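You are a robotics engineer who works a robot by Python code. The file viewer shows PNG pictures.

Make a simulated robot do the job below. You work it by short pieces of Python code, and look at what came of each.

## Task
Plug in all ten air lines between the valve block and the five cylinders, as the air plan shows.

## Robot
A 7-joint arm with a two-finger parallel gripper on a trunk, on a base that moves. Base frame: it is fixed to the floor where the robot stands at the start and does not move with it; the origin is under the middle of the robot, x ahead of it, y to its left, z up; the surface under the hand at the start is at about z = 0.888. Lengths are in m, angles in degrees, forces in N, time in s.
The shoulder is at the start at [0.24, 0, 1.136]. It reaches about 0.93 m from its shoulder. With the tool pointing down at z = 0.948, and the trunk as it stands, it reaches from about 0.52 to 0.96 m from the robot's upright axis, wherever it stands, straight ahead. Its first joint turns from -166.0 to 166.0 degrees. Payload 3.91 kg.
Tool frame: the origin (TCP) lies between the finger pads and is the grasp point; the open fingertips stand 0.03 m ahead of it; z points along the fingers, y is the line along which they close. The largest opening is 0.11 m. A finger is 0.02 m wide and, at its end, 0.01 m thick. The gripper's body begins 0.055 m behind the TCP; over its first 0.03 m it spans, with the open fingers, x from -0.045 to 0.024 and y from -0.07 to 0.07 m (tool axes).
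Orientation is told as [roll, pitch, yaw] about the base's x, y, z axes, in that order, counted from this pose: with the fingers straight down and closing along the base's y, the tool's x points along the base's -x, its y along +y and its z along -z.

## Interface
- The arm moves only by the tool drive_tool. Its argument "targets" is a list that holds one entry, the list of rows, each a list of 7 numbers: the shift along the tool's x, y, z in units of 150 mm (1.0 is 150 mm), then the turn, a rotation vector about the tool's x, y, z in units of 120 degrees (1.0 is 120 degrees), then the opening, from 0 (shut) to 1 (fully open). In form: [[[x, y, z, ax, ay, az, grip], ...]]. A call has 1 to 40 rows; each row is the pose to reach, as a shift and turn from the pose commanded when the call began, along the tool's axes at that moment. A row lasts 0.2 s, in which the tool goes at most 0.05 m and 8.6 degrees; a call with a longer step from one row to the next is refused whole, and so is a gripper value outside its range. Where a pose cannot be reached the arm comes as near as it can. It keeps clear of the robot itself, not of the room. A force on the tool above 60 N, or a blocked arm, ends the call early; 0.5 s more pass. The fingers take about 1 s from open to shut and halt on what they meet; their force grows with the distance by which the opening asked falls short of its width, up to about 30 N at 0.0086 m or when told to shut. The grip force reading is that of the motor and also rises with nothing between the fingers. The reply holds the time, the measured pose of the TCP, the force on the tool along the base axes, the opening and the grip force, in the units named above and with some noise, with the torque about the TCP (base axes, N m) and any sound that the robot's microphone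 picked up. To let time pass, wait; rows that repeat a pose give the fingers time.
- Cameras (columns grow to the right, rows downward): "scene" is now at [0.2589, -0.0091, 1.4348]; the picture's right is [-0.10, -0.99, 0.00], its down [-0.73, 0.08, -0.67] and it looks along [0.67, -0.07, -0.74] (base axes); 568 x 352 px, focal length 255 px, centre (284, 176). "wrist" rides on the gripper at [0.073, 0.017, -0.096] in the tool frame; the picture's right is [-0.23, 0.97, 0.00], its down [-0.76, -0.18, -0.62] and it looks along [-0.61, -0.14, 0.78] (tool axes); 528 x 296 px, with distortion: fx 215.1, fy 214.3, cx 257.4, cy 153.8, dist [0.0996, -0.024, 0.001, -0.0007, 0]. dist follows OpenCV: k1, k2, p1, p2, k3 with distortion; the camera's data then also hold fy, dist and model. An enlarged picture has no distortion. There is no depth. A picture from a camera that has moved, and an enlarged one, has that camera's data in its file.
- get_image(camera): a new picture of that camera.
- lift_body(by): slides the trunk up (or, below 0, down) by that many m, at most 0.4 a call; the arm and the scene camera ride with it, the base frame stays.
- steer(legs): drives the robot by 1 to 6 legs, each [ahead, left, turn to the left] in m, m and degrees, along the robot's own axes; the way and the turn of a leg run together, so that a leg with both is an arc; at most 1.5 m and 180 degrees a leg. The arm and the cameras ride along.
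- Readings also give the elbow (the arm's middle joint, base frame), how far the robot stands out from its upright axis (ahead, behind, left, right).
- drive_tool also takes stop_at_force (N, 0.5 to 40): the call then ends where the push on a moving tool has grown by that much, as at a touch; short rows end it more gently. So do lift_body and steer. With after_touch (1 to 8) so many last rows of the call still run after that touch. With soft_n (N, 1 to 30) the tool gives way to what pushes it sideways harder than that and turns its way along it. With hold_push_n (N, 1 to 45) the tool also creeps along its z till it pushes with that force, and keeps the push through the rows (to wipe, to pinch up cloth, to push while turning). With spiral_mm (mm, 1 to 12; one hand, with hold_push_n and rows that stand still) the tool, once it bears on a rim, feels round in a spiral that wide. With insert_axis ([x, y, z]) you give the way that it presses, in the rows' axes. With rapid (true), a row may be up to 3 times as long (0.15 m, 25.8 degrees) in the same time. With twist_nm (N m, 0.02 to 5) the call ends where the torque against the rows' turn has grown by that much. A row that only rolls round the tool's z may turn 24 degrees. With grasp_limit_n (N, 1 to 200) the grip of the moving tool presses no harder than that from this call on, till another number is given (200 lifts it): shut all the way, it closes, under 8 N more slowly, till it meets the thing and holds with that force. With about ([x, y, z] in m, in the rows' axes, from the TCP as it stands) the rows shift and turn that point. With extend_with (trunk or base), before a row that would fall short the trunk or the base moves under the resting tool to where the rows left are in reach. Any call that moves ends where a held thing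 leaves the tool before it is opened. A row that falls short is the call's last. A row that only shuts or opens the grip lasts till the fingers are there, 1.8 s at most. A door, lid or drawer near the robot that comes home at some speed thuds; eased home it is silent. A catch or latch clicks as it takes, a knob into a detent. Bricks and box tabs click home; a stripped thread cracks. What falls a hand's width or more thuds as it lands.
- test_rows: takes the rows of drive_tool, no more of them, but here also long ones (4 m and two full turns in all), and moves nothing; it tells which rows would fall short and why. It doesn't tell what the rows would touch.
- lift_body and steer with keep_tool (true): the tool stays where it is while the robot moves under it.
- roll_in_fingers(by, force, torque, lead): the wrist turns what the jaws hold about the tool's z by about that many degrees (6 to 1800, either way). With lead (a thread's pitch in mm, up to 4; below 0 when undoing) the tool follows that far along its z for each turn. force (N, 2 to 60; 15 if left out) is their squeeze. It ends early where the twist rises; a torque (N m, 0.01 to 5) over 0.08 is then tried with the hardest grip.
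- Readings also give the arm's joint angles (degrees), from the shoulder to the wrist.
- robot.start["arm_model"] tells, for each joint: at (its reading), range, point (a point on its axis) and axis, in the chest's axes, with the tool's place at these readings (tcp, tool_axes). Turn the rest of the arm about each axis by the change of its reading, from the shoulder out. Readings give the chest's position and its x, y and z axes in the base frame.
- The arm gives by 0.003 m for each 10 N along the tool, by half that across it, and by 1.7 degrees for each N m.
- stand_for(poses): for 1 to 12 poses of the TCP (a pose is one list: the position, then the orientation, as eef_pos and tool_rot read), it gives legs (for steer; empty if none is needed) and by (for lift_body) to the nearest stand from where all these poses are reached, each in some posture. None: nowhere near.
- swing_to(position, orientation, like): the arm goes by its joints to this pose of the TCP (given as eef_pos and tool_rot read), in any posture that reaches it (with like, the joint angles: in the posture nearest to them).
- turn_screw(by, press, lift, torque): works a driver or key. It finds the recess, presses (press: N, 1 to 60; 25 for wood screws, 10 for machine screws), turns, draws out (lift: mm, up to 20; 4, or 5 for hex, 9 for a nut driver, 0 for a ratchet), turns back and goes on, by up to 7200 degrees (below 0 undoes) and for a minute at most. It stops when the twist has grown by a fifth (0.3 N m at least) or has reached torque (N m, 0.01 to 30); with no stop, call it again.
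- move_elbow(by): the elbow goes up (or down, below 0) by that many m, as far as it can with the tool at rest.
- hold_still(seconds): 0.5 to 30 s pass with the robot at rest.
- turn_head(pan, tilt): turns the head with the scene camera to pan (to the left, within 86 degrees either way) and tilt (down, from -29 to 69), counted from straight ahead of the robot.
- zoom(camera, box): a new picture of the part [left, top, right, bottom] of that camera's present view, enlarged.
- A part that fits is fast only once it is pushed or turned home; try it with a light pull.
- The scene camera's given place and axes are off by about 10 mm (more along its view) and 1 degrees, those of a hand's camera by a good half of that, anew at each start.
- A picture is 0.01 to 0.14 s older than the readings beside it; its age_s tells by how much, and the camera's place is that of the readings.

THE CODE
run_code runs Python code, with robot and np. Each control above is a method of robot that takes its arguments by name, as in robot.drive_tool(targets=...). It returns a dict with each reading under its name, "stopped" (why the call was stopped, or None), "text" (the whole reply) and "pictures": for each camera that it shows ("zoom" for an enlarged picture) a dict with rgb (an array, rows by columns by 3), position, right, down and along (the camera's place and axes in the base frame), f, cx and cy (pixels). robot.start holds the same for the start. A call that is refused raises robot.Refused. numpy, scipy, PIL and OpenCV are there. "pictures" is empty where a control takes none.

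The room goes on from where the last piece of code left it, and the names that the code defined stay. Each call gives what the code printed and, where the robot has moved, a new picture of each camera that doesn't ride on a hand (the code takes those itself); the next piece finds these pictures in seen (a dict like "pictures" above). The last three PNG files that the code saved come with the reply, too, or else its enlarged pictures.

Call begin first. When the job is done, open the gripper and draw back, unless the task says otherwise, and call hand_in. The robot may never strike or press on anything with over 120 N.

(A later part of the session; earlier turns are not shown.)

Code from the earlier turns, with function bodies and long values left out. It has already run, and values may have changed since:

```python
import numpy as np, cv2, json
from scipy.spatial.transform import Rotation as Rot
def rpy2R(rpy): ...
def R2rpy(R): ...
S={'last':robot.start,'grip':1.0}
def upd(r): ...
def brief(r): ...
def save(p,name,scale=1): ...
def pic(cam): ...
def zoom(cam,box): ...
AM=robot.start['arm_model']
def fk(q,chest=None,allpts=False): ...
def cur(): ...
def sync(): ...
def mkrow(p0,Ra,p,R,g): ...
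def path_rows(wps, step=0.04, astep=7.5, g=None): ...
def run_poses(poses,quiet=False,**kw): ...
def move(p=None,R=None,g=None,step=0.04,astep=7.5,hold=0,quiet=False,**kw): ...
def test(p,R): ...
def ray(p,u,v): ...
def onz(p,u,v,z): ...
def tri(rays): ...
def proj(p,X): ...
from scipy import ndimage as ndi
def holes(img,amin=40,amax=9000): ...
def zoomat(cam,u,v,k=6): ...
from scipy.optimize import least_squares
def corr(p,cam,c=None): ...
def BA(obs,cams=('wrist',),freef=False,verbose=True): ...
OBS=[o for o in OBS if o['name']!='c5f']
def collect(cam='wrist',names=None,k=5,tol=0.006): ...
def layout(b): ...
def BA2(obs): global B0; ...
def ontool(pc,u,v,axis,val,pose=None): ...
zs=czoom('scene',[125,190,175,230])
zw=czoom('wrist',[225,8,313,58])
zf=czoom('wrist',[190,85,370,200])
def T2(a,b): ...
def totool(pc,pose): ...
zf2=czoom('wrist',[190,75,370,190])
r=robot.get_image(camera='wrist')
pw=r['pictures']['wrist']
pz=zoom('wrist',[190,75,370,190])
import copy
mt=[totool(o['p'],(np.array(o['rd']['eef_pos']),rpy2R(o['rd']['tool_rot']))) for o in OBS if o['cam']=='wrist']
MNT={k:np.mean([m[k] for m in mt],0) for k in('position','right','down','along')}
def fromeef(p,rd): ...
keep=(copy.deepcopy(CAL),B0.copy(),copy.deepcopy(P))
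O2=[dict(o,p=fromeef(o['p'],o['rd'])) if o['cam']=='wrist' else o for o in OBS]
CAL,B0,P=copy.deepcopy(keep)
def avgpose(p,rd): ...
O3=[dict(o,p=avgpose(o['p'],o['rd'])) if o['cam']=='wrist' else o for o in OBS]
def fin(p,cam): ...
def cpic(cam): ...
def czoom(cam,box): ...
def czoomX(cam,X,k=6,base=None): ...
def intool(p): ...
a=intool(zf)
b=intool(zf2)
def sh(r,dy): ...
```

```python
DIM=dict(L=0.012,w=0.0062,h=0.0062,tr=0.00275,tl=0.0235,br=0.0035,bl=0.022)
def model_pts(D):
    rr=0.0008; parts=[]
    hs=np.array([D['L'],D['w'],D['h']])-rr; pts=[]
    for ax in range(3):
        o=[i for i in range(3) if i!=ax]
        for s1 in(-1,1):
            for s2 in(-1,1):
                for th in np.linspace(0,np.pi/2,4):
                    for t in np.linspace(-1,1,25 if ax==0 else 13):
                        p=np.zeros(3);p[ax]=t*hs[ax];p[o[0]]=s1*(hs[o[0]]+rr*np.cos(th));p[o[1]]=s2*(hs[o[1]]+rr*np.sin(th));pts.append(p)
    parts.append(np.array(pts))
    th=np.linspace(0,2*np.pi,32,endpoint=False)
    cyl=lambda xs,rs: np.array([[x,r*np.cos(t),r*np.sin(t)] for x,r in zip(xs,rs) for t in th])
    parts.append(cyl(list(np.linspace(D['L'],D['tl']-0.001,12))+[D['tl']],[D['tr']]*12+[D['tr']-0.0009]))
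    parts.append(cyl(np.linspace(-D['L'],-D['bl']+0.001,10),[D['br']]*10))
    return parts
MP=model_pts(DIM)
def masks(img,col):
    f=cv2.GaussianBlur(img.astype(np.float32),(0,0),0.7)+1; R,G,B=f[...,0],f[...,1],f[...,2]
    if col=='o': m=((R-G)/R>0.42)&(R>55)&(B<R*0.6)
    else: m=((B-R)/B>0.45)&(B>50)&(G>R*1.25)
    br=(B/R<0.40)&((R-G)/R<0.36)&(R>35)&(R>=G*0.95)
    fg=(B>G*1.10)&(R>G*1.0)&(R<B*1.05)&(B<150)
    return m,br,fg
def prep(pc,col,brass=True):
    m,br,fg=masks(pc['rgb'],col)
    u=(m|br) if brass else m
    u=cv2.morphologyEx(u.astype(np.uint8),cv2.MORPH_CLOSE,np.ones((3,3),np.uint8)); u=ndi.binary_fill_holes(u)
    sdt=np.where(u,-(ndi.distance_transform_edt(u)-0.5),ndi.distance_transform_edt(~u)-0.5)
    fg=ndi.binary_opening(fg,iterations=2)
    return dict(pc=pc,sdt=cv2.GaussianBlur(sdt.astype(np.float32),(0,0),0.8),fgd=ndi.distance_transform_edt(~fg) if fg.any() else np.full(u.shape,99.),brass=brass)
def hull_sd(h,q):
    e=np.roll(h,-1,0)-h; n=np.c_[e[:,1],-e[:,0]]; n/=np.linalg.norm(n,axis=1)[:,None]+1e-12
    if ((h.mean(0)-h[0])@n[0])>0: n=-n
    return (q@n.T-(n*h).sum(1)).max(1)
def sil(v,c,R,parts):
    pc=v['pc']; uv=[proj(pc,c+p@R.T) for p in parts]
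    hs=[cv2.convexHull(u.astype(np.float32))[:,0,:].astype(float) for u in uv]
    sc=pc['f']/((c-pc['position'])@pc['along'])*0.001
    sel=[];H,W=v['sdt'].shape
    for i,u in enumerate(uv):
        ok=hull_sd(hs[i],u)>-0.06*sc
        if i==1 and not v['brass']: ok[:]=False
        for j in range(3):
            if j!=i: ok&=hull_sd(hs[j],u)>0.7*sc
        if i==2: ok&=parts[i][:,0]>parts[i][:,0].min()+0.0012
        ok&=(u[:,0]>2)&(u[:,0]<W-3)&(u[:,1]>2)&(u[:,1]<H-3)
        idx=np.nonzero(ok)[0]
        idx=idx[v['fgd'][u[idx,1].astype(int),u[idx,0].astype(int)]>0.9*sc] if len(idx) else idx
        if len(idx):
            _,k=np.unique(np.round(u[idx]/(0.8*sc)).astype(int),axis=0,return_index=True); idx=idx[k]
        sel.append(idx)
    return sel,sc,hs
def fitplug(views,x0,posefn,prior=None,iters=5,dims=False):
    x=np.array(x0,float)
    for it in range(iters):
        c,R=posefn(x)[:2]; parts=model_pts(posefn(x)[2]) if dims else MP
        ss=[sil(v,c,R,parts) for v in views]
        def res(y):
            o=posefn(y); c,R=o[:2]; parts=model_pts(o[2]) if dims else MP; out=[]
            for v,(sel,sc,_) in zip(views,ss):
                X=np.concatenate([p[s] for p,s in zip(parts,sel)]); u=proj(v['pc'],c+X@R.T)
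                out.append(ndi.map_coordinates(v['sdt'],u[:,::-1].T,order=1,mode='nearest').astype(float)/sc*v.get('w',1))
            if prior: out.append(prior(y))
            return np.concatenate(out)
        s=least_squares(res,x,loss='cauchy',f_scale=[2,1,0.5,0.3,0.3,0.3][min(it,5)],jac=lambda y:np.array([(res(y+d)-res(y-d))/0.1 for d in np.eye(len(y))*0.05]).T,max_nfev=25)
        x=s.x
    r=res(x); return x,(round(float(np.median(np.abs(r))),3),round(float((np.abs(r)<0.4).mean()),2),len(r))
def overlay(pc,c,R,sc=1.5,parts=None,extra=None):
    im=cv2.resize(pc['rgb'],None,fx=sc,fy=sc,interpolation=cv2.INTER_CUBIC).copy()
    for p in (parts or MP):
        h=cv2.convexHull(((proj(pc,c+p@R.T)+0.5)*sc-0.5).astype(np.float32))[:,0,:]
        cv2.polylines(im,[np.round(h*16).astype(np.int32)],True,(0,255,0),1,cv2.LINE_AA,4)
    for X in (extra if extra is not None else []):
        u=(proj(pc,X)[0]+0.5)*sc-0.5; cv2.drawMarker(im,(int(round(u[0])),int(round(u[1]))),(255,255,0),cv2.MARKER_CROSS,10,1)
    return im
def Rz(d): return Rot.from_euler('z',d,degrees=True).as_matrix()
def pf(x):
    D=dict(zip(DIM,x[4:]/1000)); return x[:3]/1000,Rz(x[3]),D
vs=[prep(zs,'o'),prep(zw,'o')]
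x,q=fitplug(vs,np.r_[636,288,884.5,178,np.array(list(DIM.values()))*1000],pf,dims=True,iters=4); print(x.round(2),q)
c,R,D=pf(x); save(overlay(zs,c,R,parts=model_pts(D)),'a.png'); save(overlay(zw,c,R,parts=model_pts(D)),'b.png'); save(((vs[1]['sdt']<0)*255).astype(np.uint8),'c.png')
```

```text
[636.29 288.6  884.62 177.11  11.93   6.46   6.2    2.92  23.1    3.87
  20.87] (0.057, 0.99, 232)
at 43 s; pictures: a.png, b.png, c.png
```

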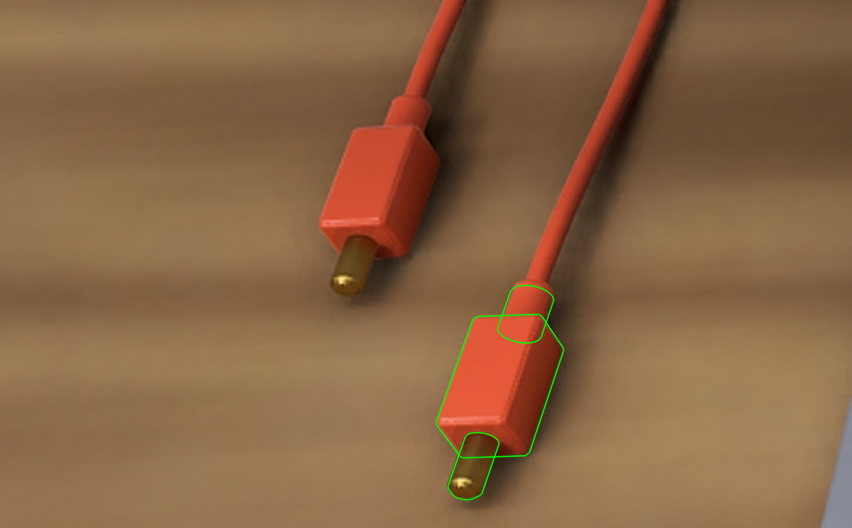

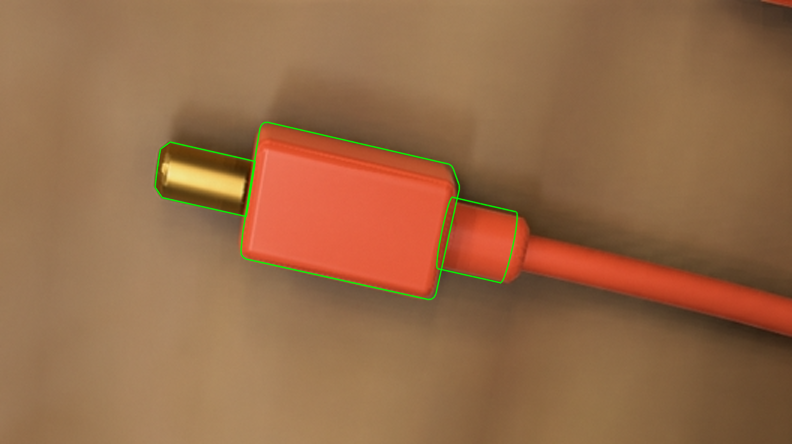

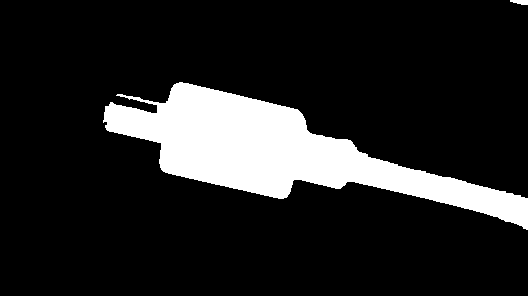

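```python
DIM.update(L=0.0119,w=0.0064,h=0.0063,tr=0.0029,tl=0.0231,br=0.0038,bl=0.0215); MP=model_pts(DIM)
r=move([0.60,0.30,1.08],[0,10,0],g=0.1); r=move([0.58,0.40,0.96],[0,0,0])
ims=[]
for pan,tilt in [(-70,50),(70,50),(-30,69)]:
    upd(robot.turn_head(pan=pan,tilt=tilt)); ims.append(pic('scene')['rgb'])
save(np.vstack(ims),'a.png',1.3)
upd(robot.turn_head(pan=-5.9,tilt=47.6))
r=move([0.58,0.40,0.92],hold=2)
r=move([0.58,0.40,0.895],step=0.002,stop_at_force=3)
r=upd(robot.hold_still(seconds=1)); brief(r)
r=move(S['p']+[0,0,0.04])
```

```text
t 45.1 pos [0.5996, 0.2994, 1.0807] rot [-0.1, 10.0, -0.1] F [0.4, -1.3, 0.4] T [0.02, 0.03, -0.04] open 0.0106 gf 0.0 stop None
t 46.3 pos [0.5791, 0.4005, 0.9611] rot [-0.2, 0.0, -0.1] F [-0.8, 1.3, -0.9] T [-0.02, -0.01, 0.01] open 0.0106 gf 0.1 stop None
t 54.9 pos [0.5795, 0.4011, 0.9214] rot [-0.1, 0.1, 0.0] F [-0.8, -0.8, 0.0] T [-0.01, 0.0, 0.02] open 0.0106 gf 0.1 stop None
NOTE: stopped in row 8: the force on the tool changed by as much as was asked; the commanded pose now lies on the row's line, as far along as the tool got ["joints allow a turn about the tool's z of: [260.0, -90.0]", "stopped in row 8: the force on the tool changed by as much as was asked; the commanded pose now lies on the row's line, as far along as the tool got"]
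t 57.0 pos [0.5807, 0.4008, 0.9095] rot [-0.1, 0.0, 0.0] F [-0.1, 1.0, 0.4] T [-0.04, -0.01, -0.03] open 0.0106 gf 0.0 stop stopped in row 8: the force on the tool changed by as much as was asked; the commanded pose now lies on the row's line, as far along as the tool got
t 58.0 pos [0.5807, 0.4008, 0.9095] rot [-0.1, 0.1, 0.0] F [0.4, -0.1, 0.7] T [0.01, -0.02, -0.03] open 0.0106 gf 0.1 stop None
t 58.6 pos [0.5791, 0.4002, 0.9507] rot [-0.1, 0.0, -0.1] F [-0.2, -0.4, 0.2] T [0.02, 0.02, 0.01] open 0.0106 gf 0.1 stop None
at 59 s; pictures: scene, a.png
```

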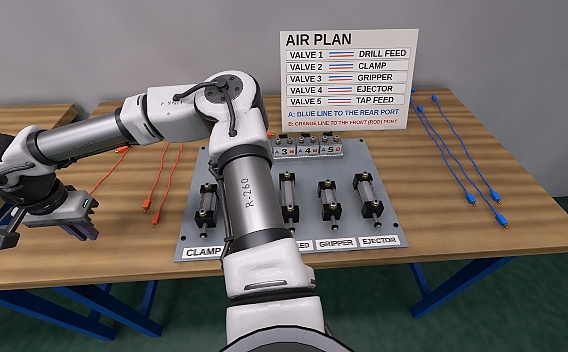

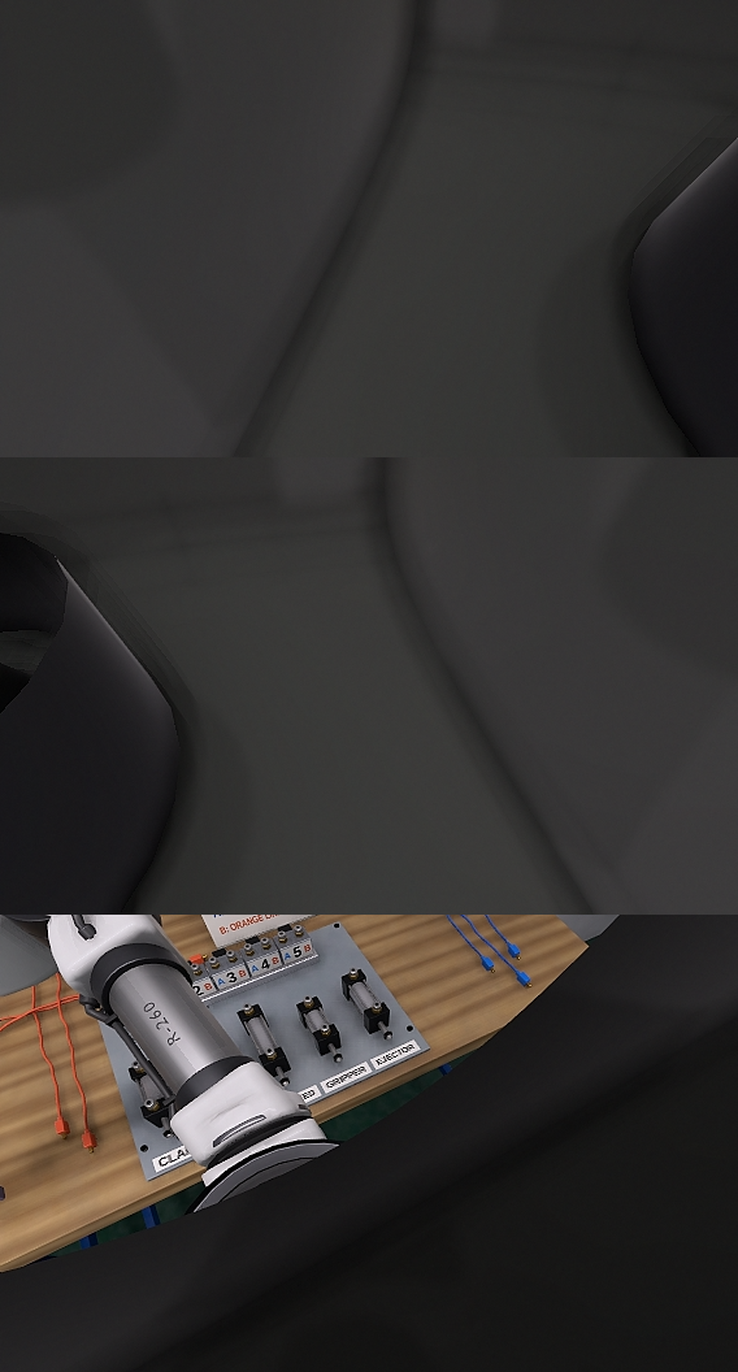

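```python
def touchcurve(p0,R,dz,n):
    for i in range(n):
        r=move(np.array(p0)+[0,0,-dz*i],R,hold=4,quiet=True); print(round(S['p'][2],4),r['eef_pos'],r['force'],r['torque'])
        if r['force'][2]>5: break
touchcurve([0.58,0.40,0.911],rpy2R([0,0,0]),0.001,7)
r=move([0.58,0.40,0.98])
print(test([0.60,0.40,0.96],[0,55,0]))
r=move([0.60,0.40,0.96],[0,55,0]); print(r['joint angles'],r['elbow'])
```

```text
0.911 [0.5793, 0.4005, 0.9118] [-0.3, 0.7, 0.7] [0.0, 0.0, 0.02]
0.91 [0.5794, 0.3994, 0.9101] [0.3, -0.3, 0.8] [0.02, 0.0, 0.03]
0.909 [0.5794, 0.3993, 0.9097] [0.1, 0.1, 1.9] [0.0, -0.01, -0.01]
0.908 [0.5794, 0.3993, 0.9097] [-0.1, 0.1, 2.4] [0.01, -0.05, -0.03]
0.907 [0.5794, 0.3994, 0.9097] [2.3, -0.1, 7.5] [-0.02, -0.02, -0.01]
t 65.0 pos [0.5789, 0.4006, 0.9803] rot [0.0, 0.2, 0.2] F [-0.2, 0.8, -0.1] T [0.01, 0.01, 0.03] open 0.0106 gf 0.0 stop None
every row is in reach
t 67.1 pos [0.6001, 0.3986, 0.9605] rot [0.6, 55.3, 0.5] F [-0.8, -0.2, -0.1] T [0.03, -0.01, 0.01] open 0.0106 gf 0.0 stop None
[-7.9, 83.5, -89.0, 57.8, -43.8, 107.7, -106.7] [0.5847, 0.0835, 1.0969]
at 67 s; pictures: scene
```

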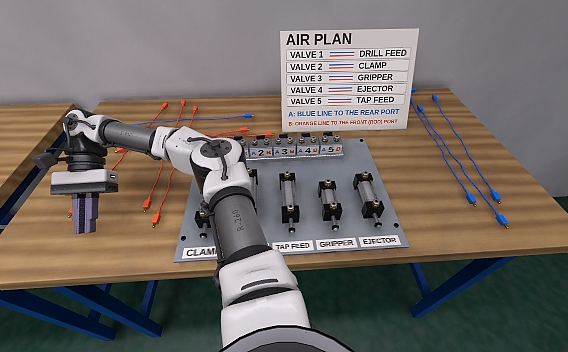

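```python
r=move([0.60,0.41,0.925],hold=2)
r=move([0.60,0.41,0.895],step=0.002,stop_at_force=3,quiet=True); brief(r)
z0=r['eef_pos'][2]
touchcurve([0.60,0.41,z0+0.001],rpy2R([0,55,0]),0.001,6)
b=cpic('scene'); z=czoomX('scene',S['p']+[0.03,0,0.02],3,b); save(z,'a.png',2)
w=cpic('wrist'); save(w,'w.png',2)
r=move([0.60,0.41,0.96]); print(r['joint angles'],r['elbow'])
```

```text
t 67.9 pos [0.5976, 0.4088, 0.9242] rot [0.4, 55.1, 0.2] F [0.1, 0.4, -0.4] T [-0.06, 0.01, 0.02] open 0.0106 gf 0.1 stop None
t 70.9 pos [0.5996, 0.4099, 0.9048] rot [0.4, 55.1, 0.2] F [0.0, -0.8, 0.2] T [0.02, 0.01, -0.01] open 0.0106 gf 0.0 stop stopped in row 12: the force on the tool changed by as much as was asked; the commanded pose now lies on the row's line, as far along as the tool got
0.9058 [0.5986, 0.4084, 0.9066] [1.1, 1.2, 0.1] [-0.02, -0.02, 0.04]
0.9048 [0.5976, 0.4101, 0.9063] [0.0, -0.4, -0.7] [-0.04, 0.0, 0.01]
0.9038 [0.5977, 0.4101, 0.9062] [-0.5, 0.1, 1.5] [-0.01, 0.06, -0.01]
0.9028 [0.5977, 0.4101, 0.9062] [-0.1, 0.0, 4.3] [0.04, 0.08, -0.03]
0.9018 [0.5978, 0.4101, 0.9061] [0.2, -0.2, 7.8] [0.0, 0.13, 0.01]
t 77.1 pos [0.6001, 0.4094, 0.9595] rot [-0.4, 55.0, -0.1] F [-0.7, 0.3, 0.5] T [0.02, -0.01, 0.0] open 0.0106 gf 0.1 stop None
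[-10.3, 83.2, -88.0, 55.0, -45.1, 109.0, -106.7] [0.5835, 0.1011, 1.0951]
at 77 s; pictures: scene, a.png, w.png
```

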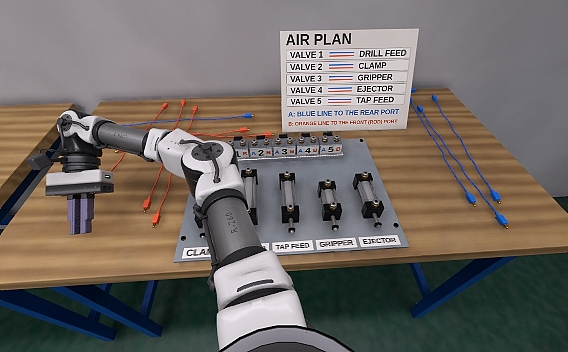

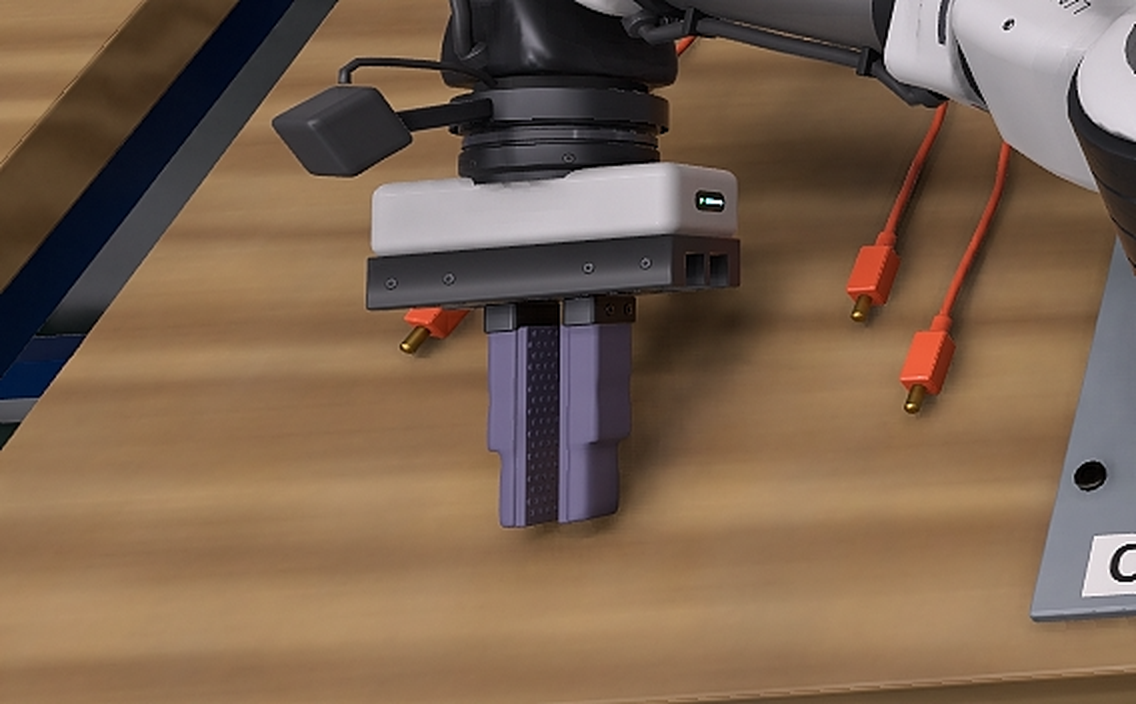

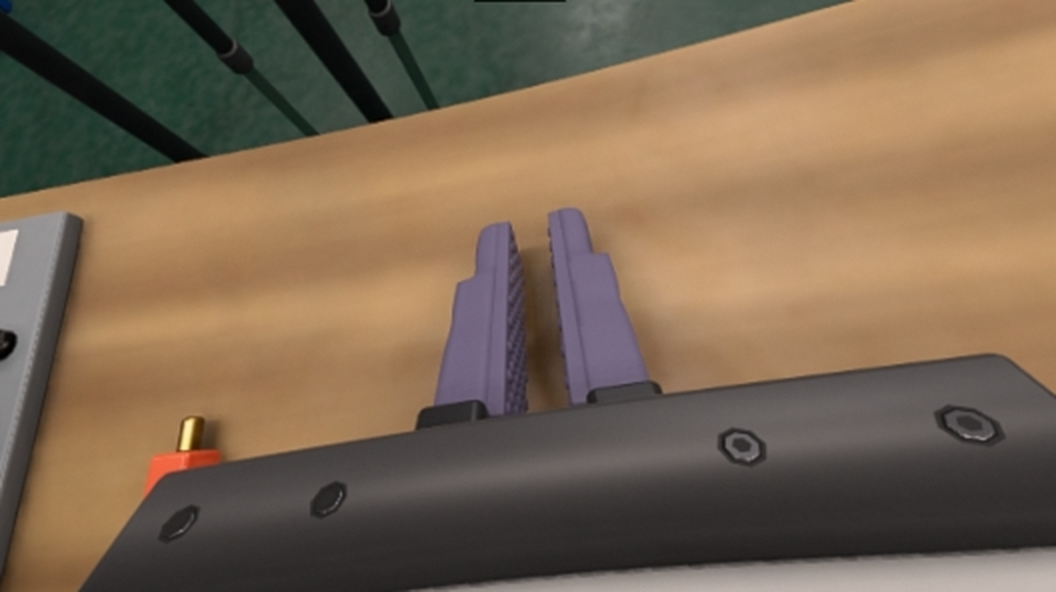

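```python
ZT=0.8792; ZP=ZT+0.0063
def graspPose(c,yaw,a=55,s0=0.002,clr=0.001):
    # yaw: direction (deg) in which the brass tip points
    R=rpy2R([0,a,yaw-180]); ar=np.radians(a)
    u=np.array([np.cos(ar),0,np.sin(ar)]); up=np.array([np.sin(ar),0,-np.cos(ar)])
    ct=np.array([-0.010,0,0.030])-s0*u+(0.0063-clr)*up
    return np.array(c)-R@ct,R,ct,u
def coarse(pc,X0,col,z=None,rad=0.02):
    z=ZP if z is None else z
    m,br,fg=masks(pc['rgb'],col); g=np.arange(-0.045,0.045,0.0005)
    XX,YY=np.meshgrid(g+X0[0],g+X0[1],indexing='ij')
    uv=proj(pc,np.c_[XX.ravel(),YY.ravel(),np.full(XX.size,z)])
    M=ndi.map_coordinates(m.astype(float),uv[:,::-1].T,order=1).reshape(XX.shape)
    best=(-1e9,)
    kg=np.arange(-50,51)*0.0005; KX,KY=np.meshgrid(kg,kg,indexing='ij')
    for yaw in range(0,360,10):
        c,s=np.cos(np.radians(yaw)),np.sin(np.radians(yaw)); U=KX*c+KY*s; V=-KX*s+KY*c
        K=((abs(U)<0.012)&(abs(V)<0.0065))*1.0+((U<-0.012)&(U>-0.024)&(abs(V)<0.0035))*1.5-((U>0.015)&(U<0.023)&(abs(V)<0.007))*1.5-((abs(U)<0.012)&(abs(V)>0.0095)&(abs(V)<0.012))*0.7
        sc=cv2.filter2D(M.astype(np.float32),-1,K.astype(np.float32),borderType=cv2.BORDER_CONSTANT)
        sc[np.hypot(XX-X0[0],YY-X0[1])>rad]=-1e9
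        i=np.unravel_index(sc.argmax(),sc.shape)
        if sc[i]>best[0]: best=(sc[i],XX[i],YY[i],yaw)
    return np.array([best[1],best[2],z]),best[3]
def findplug(X0,col,cams=('wrist',),yaw0=None,freez=False,z=None,rad=0.02,show=True):
    X0=np.array([X0[0],X0[1],ZP if z is None else z]); pcs=[]
    for cam in cams:
        b=cpic(cam); d=(X0-b['position'])@b['along']
        k=float(np.clip(d*(296 if cam=='wrist' else 352)/b['f']/0.075,1.5,6)); pcs.append(czoomX(cam,X0,k,b))
    c,yaw=coarse(pcs[0],X0,col,X0[2],rad)
    if yaw0 is not None: yaw=yaw0
    vs=[prep(p,col) for p in pcs]
    pf=lambda x:(x[:3]/1000,Rot.from_euler('xyz',[x[4],x[5],x[3]],degrees=True).as_matrix())
    pri=lambda x:np.array([(x[2]-X0[2]*1000)*(0.02 if freez else 0.1),x[4]*(0.01 if freez else 0.1),x[5]*(0.01 if freez else 0.1)]).repeat(30)
    x,q=fitplug(vs,np.r_[c*1000,yaw,0,0],pf,pri)
    c,R=pf(x); print('plug',x.round(1),q)
    if show: save(np.hstack([cv2.resize(overlay(p,c,R,1.5),(660,390)) for p in pcs]),'fit.png')
    return c,x[3],R
c,yaw=np.array([0.6363,0.2886,ZP]),177.1
p,R,ct,u=graspPose(c,yaw)
r=move(p+[0,0,0.05],R,g=0.28,hold=3); print(r['joint angles'],r['elbow'])
c,yaw,_=findplug(c,'o',('wrist','scene'))
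c,yaw,_=findplug(c,'o',('wrist',),show=False)
```

```text
t 78.8 pos [0.6527, 0.2893, 0.956] rot [-0.1, 54.9, -2.8] F [0.7, 0.6, -0.1] T [-0.03, -0.01, -0.01] open 0.0309 gf 0.0 stop None
[6.3, 85.3, -92.7, 63.9, -43.4, 110.9, -111.6] [0.6018, -0.005, 1.1038]
plug [ 6.353e+02  2.869e+02  8.868e+02  1.769e+02 -5.000e-01 -1.000e-01] (0.059, 0.98, 322)
plug [ 6.347e+02  2.869e+02  8.856e+02  1.768e+02 -7.000e-01  2.000e-01] (0.051, 0.99, 204)
at 79 s; pictures: scene, fit.png
```

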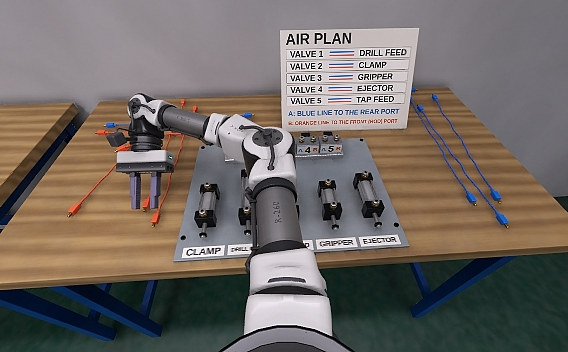

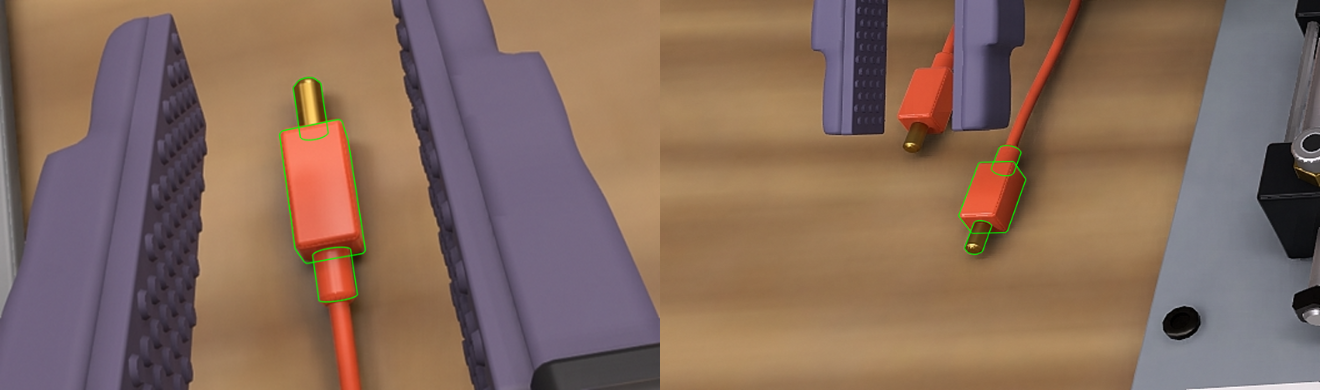

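```python
np.set_printoptions(suppress=True)
def inhand(col,ct,u,scene=True,show=True,name='fit.png'):
    b=cpic('wrist'); p_,R_=cur()
    X=p_+R_@(ct+0.004*u); zw=czoomX('wrist',X,3.5,b); zt=intool(zw)
    vs=[prep(zt,col)]
    if scene:
        zs=czoomX('scene',X,6); vs.append(prep(totool(zs,(p_,R_)),col))
    ey=np.array([0,1.,0]); Rb=np.c_[u,ey,np.cross(u,ey)]
    pf=lambda x:(x[:3]/1000,Rb@Rot.from_euler('xyz',x[3:6],degrees=True).as_matrix())
    x0=np.r_[ct*1000,0,0,0]
    pri=lambda x:((x-x0-[0,0.6,0,0,0,0])*np.array([0.02,0.15,0.02,0.08,0.01,0.08])).repeat(10)
    x,q=fitplug(vs,x0,pf,pri,iters=6)
    c,R=pf(x); print('inhand d',(x-x0).round(1),q)
    if show: save(np.hstack([cv2.resize(overlay(v['pc'],c,R,1.5),(660,390)) for v in vs]),name)
    return c,R[:,0],q
p,R,ct,u=graspPose(c,yaw)
r=move(p+[0,0,0.012],R,hold=1)
r=move(p,R,step=0.003,stop_at_force=6,hold=2)
r=move(g=0.0,hold=3)
r=move(S['p']+[0,0,0.04],step=0.015,hold=2)
c_t,u_t,q=inhand('o',ct,u)
print(c_t,u_t,ct,u)
```

```text
t 79.5 pos [0.6535, 0.2868, 0.918] rot [-0.1, 55.0, -3.3] F [0.0, 0.5, -0.7] T [0.0, -0.04, -0.03] open 0.0309 gf 0.1 stop None
t 80.9 pos [0.6507, 0.2854, 0.9071] rot [-0.1, 55.0, -3.3] F [-0.6, -0.1, 0.1] T [0.0, 0.07, -0.01] open 0.0309 gf 0.0 stop None
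t 82.5 pos [0.6506, 0.2855, 0.9071] rot [-0.1, 55.0, -3.3] F [-0.6, -0.2, 0.2] T [-0.02, -0.02, 0.04] open 0.0118 gf 30.2 stop None
t 83.6 pos [0.6519, 0.2854, 0.9476] rot [-0.1, 55.0, -3.3] F [0.3, 0.1, 0.3] T [0.01, 0.0, -0.02] open 0.0118 gf 29.6 stop None
inhand d [-1.   0.5  0.2 -0.7 -0.2 -0.4] (0.053, 0.97, 184)
[-0.00780924  0.00052571  0.02556514] [ 0.57060221 -0.00661253  0.82119997] [-0.00680565  0.          0.02532174] [0.57357644 0.         0.81915204]
at 84 s; pictures: scene, fit.png
```

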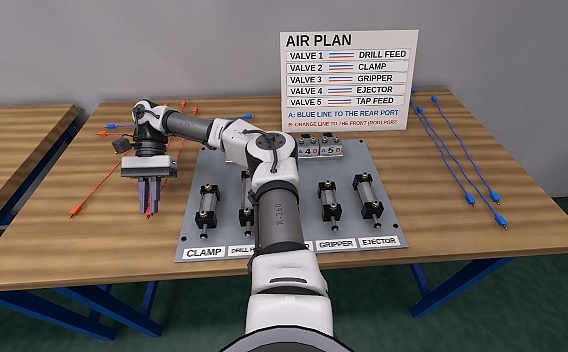

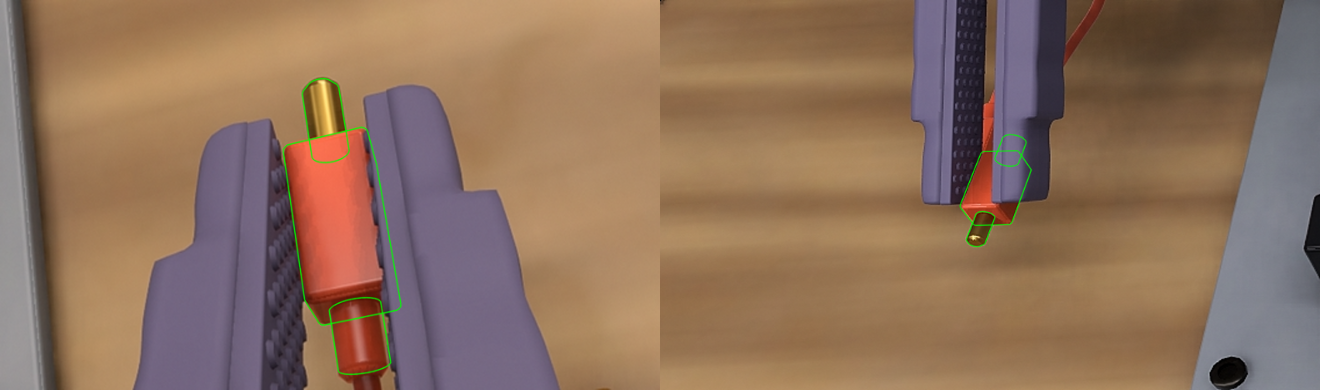

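```python
r=move([0.68,0.29,1.04],[0,20,-3],step=0.03)
r=move([0.76,0.26,1.04],[0,-35,0],step=0.03,hold=3); print(r['joint angles'],r['elbow'])
z=czoom('scene',[60,60,300,220]); save(z,'a.png',2)
w=cpic('wrist'); save(w,'w.png',2)
```

```text
t 85.1 pos [0.6799, 0.2921, 1.0403] rot [-0.2, 19.8, -2.9] F [0.2, 0.3, -0.1] T [-0.01, 0.0, -0.01] open 0.0118 gf 29.9 stop None
t 87.5 pos [0.7588, 0.2611, 1.041] rot [-0.3, -35.0, 0.3] F [0.9, 0.5, -0.7] T [0.0, -0.03, -0.03] open 0.0118 gf 30.5 stop None
[21.2, 109.0, -93.3, 107.0, -108.0, 79.6, -90.4] [0.5737, -0.0912, 1.2525]
at 87 s; pictures: scene, a.png, w.png
```

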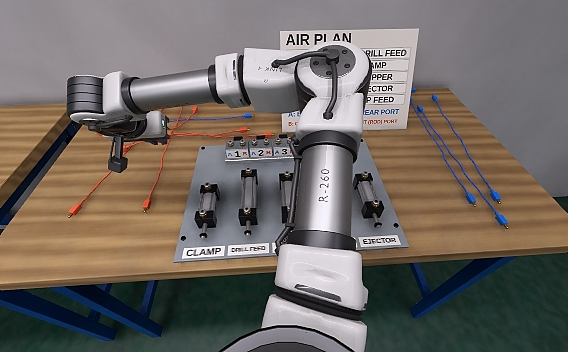

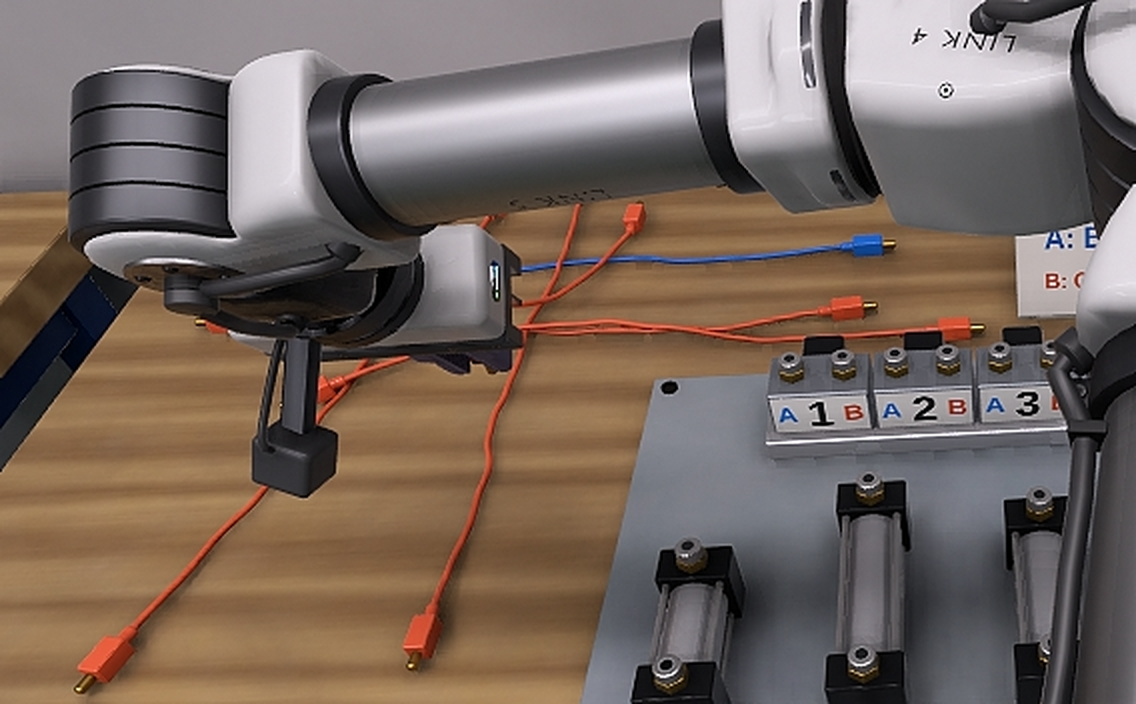

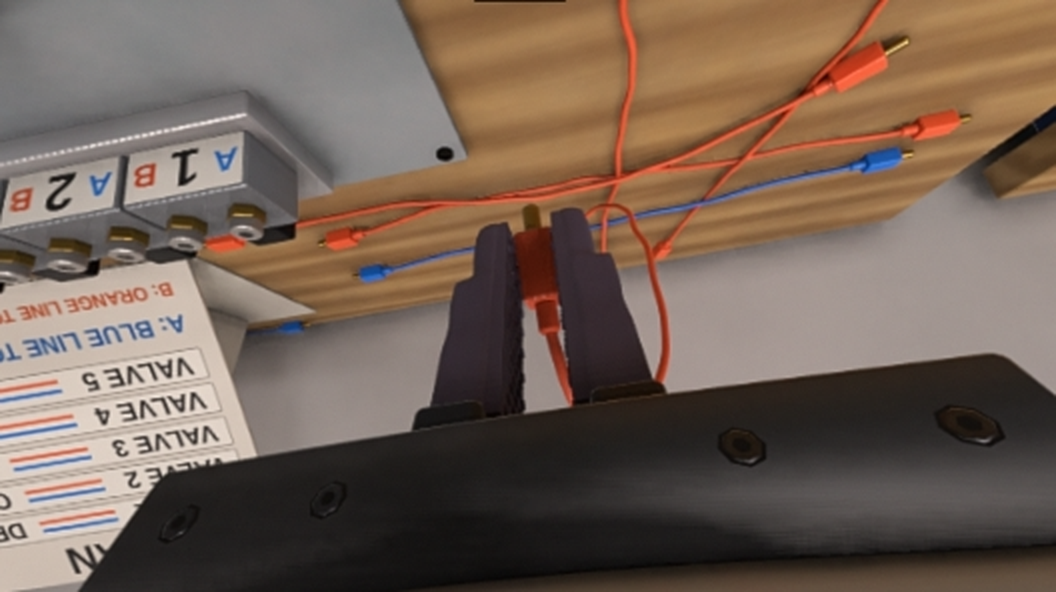

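```python
r=move([0.80,0.30,1.16],[0,-35,-40],step=0.02,astep=5)
r=move([0.76,0.30,1.27],[0,-35,-60],step=0.015,astep=4,hold=4); print(r['joint angles'],r['elbow'])
w=cpic('wrist'); save(w,'w.png',2)
```

```text
t 89.5 pos [0.7983, 0.3012, 1.1623] rot [-0.2, -35.1, -39.8] F [0.5, 0.2, 0.0] T [0.04, 0.06, -0.03] open 0.0118 gf 30.1 stop None
NOTE: None ['out of reach, approached as far as the arm can: row 7 (row 7: joint 2, 6 at its end (1 is at the shoulder); short by 0.016 m and 3.0 degrees)', "joints allow a turn about the tool's z of: [240.0, -100.0]"]
t 91.2 pos [0.7691, 0.3016, 1.2431] rot [-0.1, -35.2, -54.8] F [0.1, -0.3, 0.0] T [0.0, 0.03, -0.03] open 0.0118 gf 30.4 stop None
[-9.9, 123.5, -101.0, 57.0, -89.3, 115.5, -69.2] [0.5362, 0.0834, 1.3325]
at 91 s; pictures: scene, w.png
```

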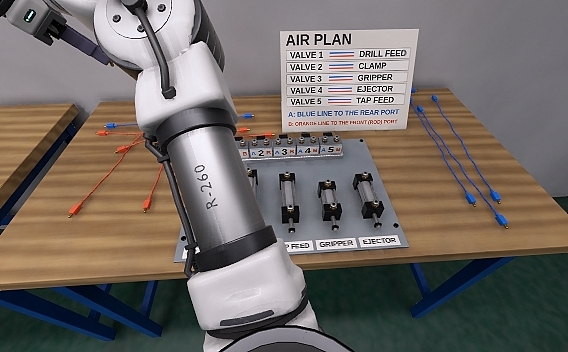

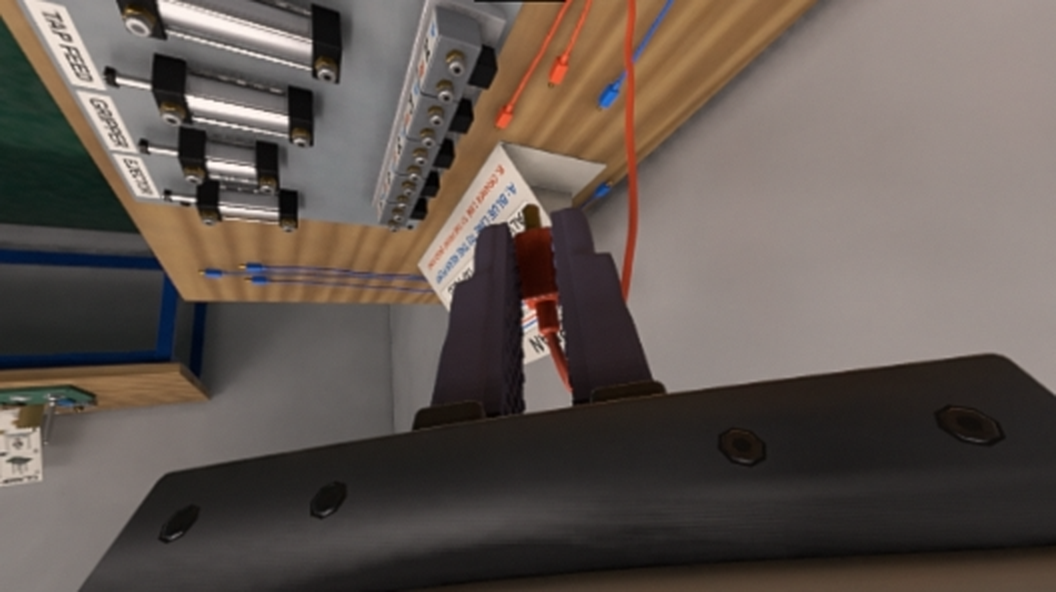

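```python
LIM=np.array(AM['range'],float)
for p_,r_ in [([0.76,0.30,1.34],[0,-70,-20]),([0.72,0.30,1.38],[0,-75,0]),([0.70,0.0,1.38],[0,-75,0]),([0.70,-0.4,1.38],[0,-75,-30])]: print(test(p_,r_))
r=move([0.75,0.30,1.27],[0,-60,-25],step=0.015,astep=4)
r=move([0.72,0.30,1.36],[0,-75,-10],step=0.012,astep=4,hold=6); print(r['joint angles'],r['elbow'])
w=cpic('wrist'); save(w,'w.png',2)
```

```text
every row is in reach
every row is in reach
every row is in reach
would fall short: row 1 (row 1: joint 2, 6 at its end (1 is at the shoulder); short by 0.707 m and 46.0 degrees; another posture of the arm reaches the last pose; with extend_with the robot looks for a place from which the rows are in reach)
t 94.6 pos [0.7491, 0.2988, 1.27] rot [0.8, -60.1, -25.7] F [0.6, -0.3, 0.1] T [0.03, -0.03, -0.01] open 0.0118 gf 30.1 stop None
t 97.5 pos [0.7203, 0.2993, 1.3593] rot [1.0, -75.2, -11.0] F [-0.2, -0.1, 1.0] T [0.0, 0.01, 0.0] open 0.0118 gf 30.1 stop None
[11.0, 124.0, -74.3, 99.9, -130.2, 107.2, -92.8] [0.531, -0.0237, 1.3487]
at 98 s; pictures: scene, w.png
```

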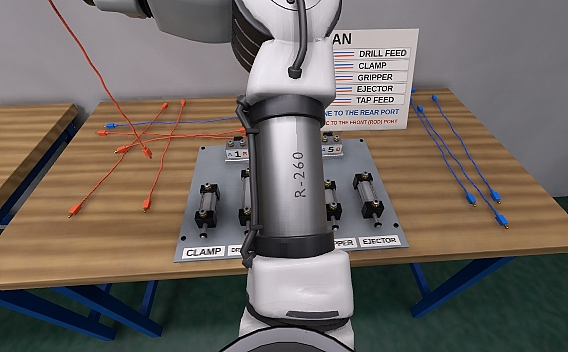

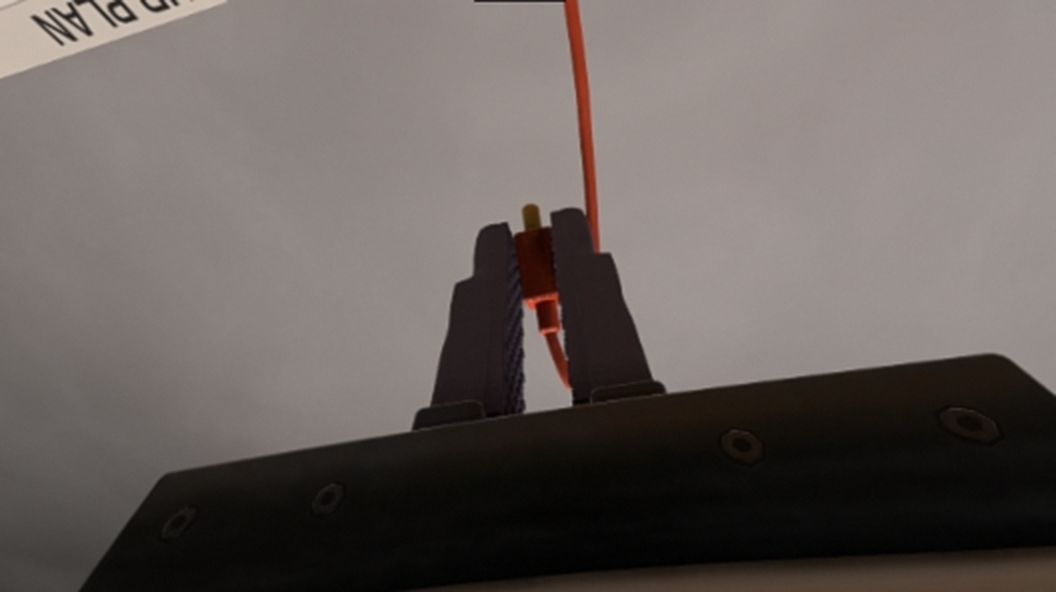

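```python
z=czoom('scene',[40,0,240,190]); save(z,'a.png',2)
b=cpic('scene')
for zz in(0.89,0.92,0.95,0.98): print(onz(b,148,155,zz).round(3))
def testpath(wps):
    rows=[mkrow(S['p'],S['R'],np.array(p,float),R if np.array(R).shape==(3,3) else rpy2R(R),S['grip']) for p,R in wps]
    return robot.test_rows(targets=[rows])['text']
path=[([0.68,0.28,1.47],[0,-90,10]),([0.68,0.1,1.47],[0,-90,0]),([0.68,-0.1,1.47],[0,-90,-15]),([0.68,-0.3,1.47],[0,-90,-35]),([0.68,-0.38,1.40],[0,-85,-45])]
print(testpath(path))
```

```text
[0.87  0.366 0.89 ]
[0.837 0.346 0.92 ]
[0.803 0.325 0.95 ]
[0.77  0.305 0.98 ]
every row is in reach
at 99 s; pictures: scene, a.png
```

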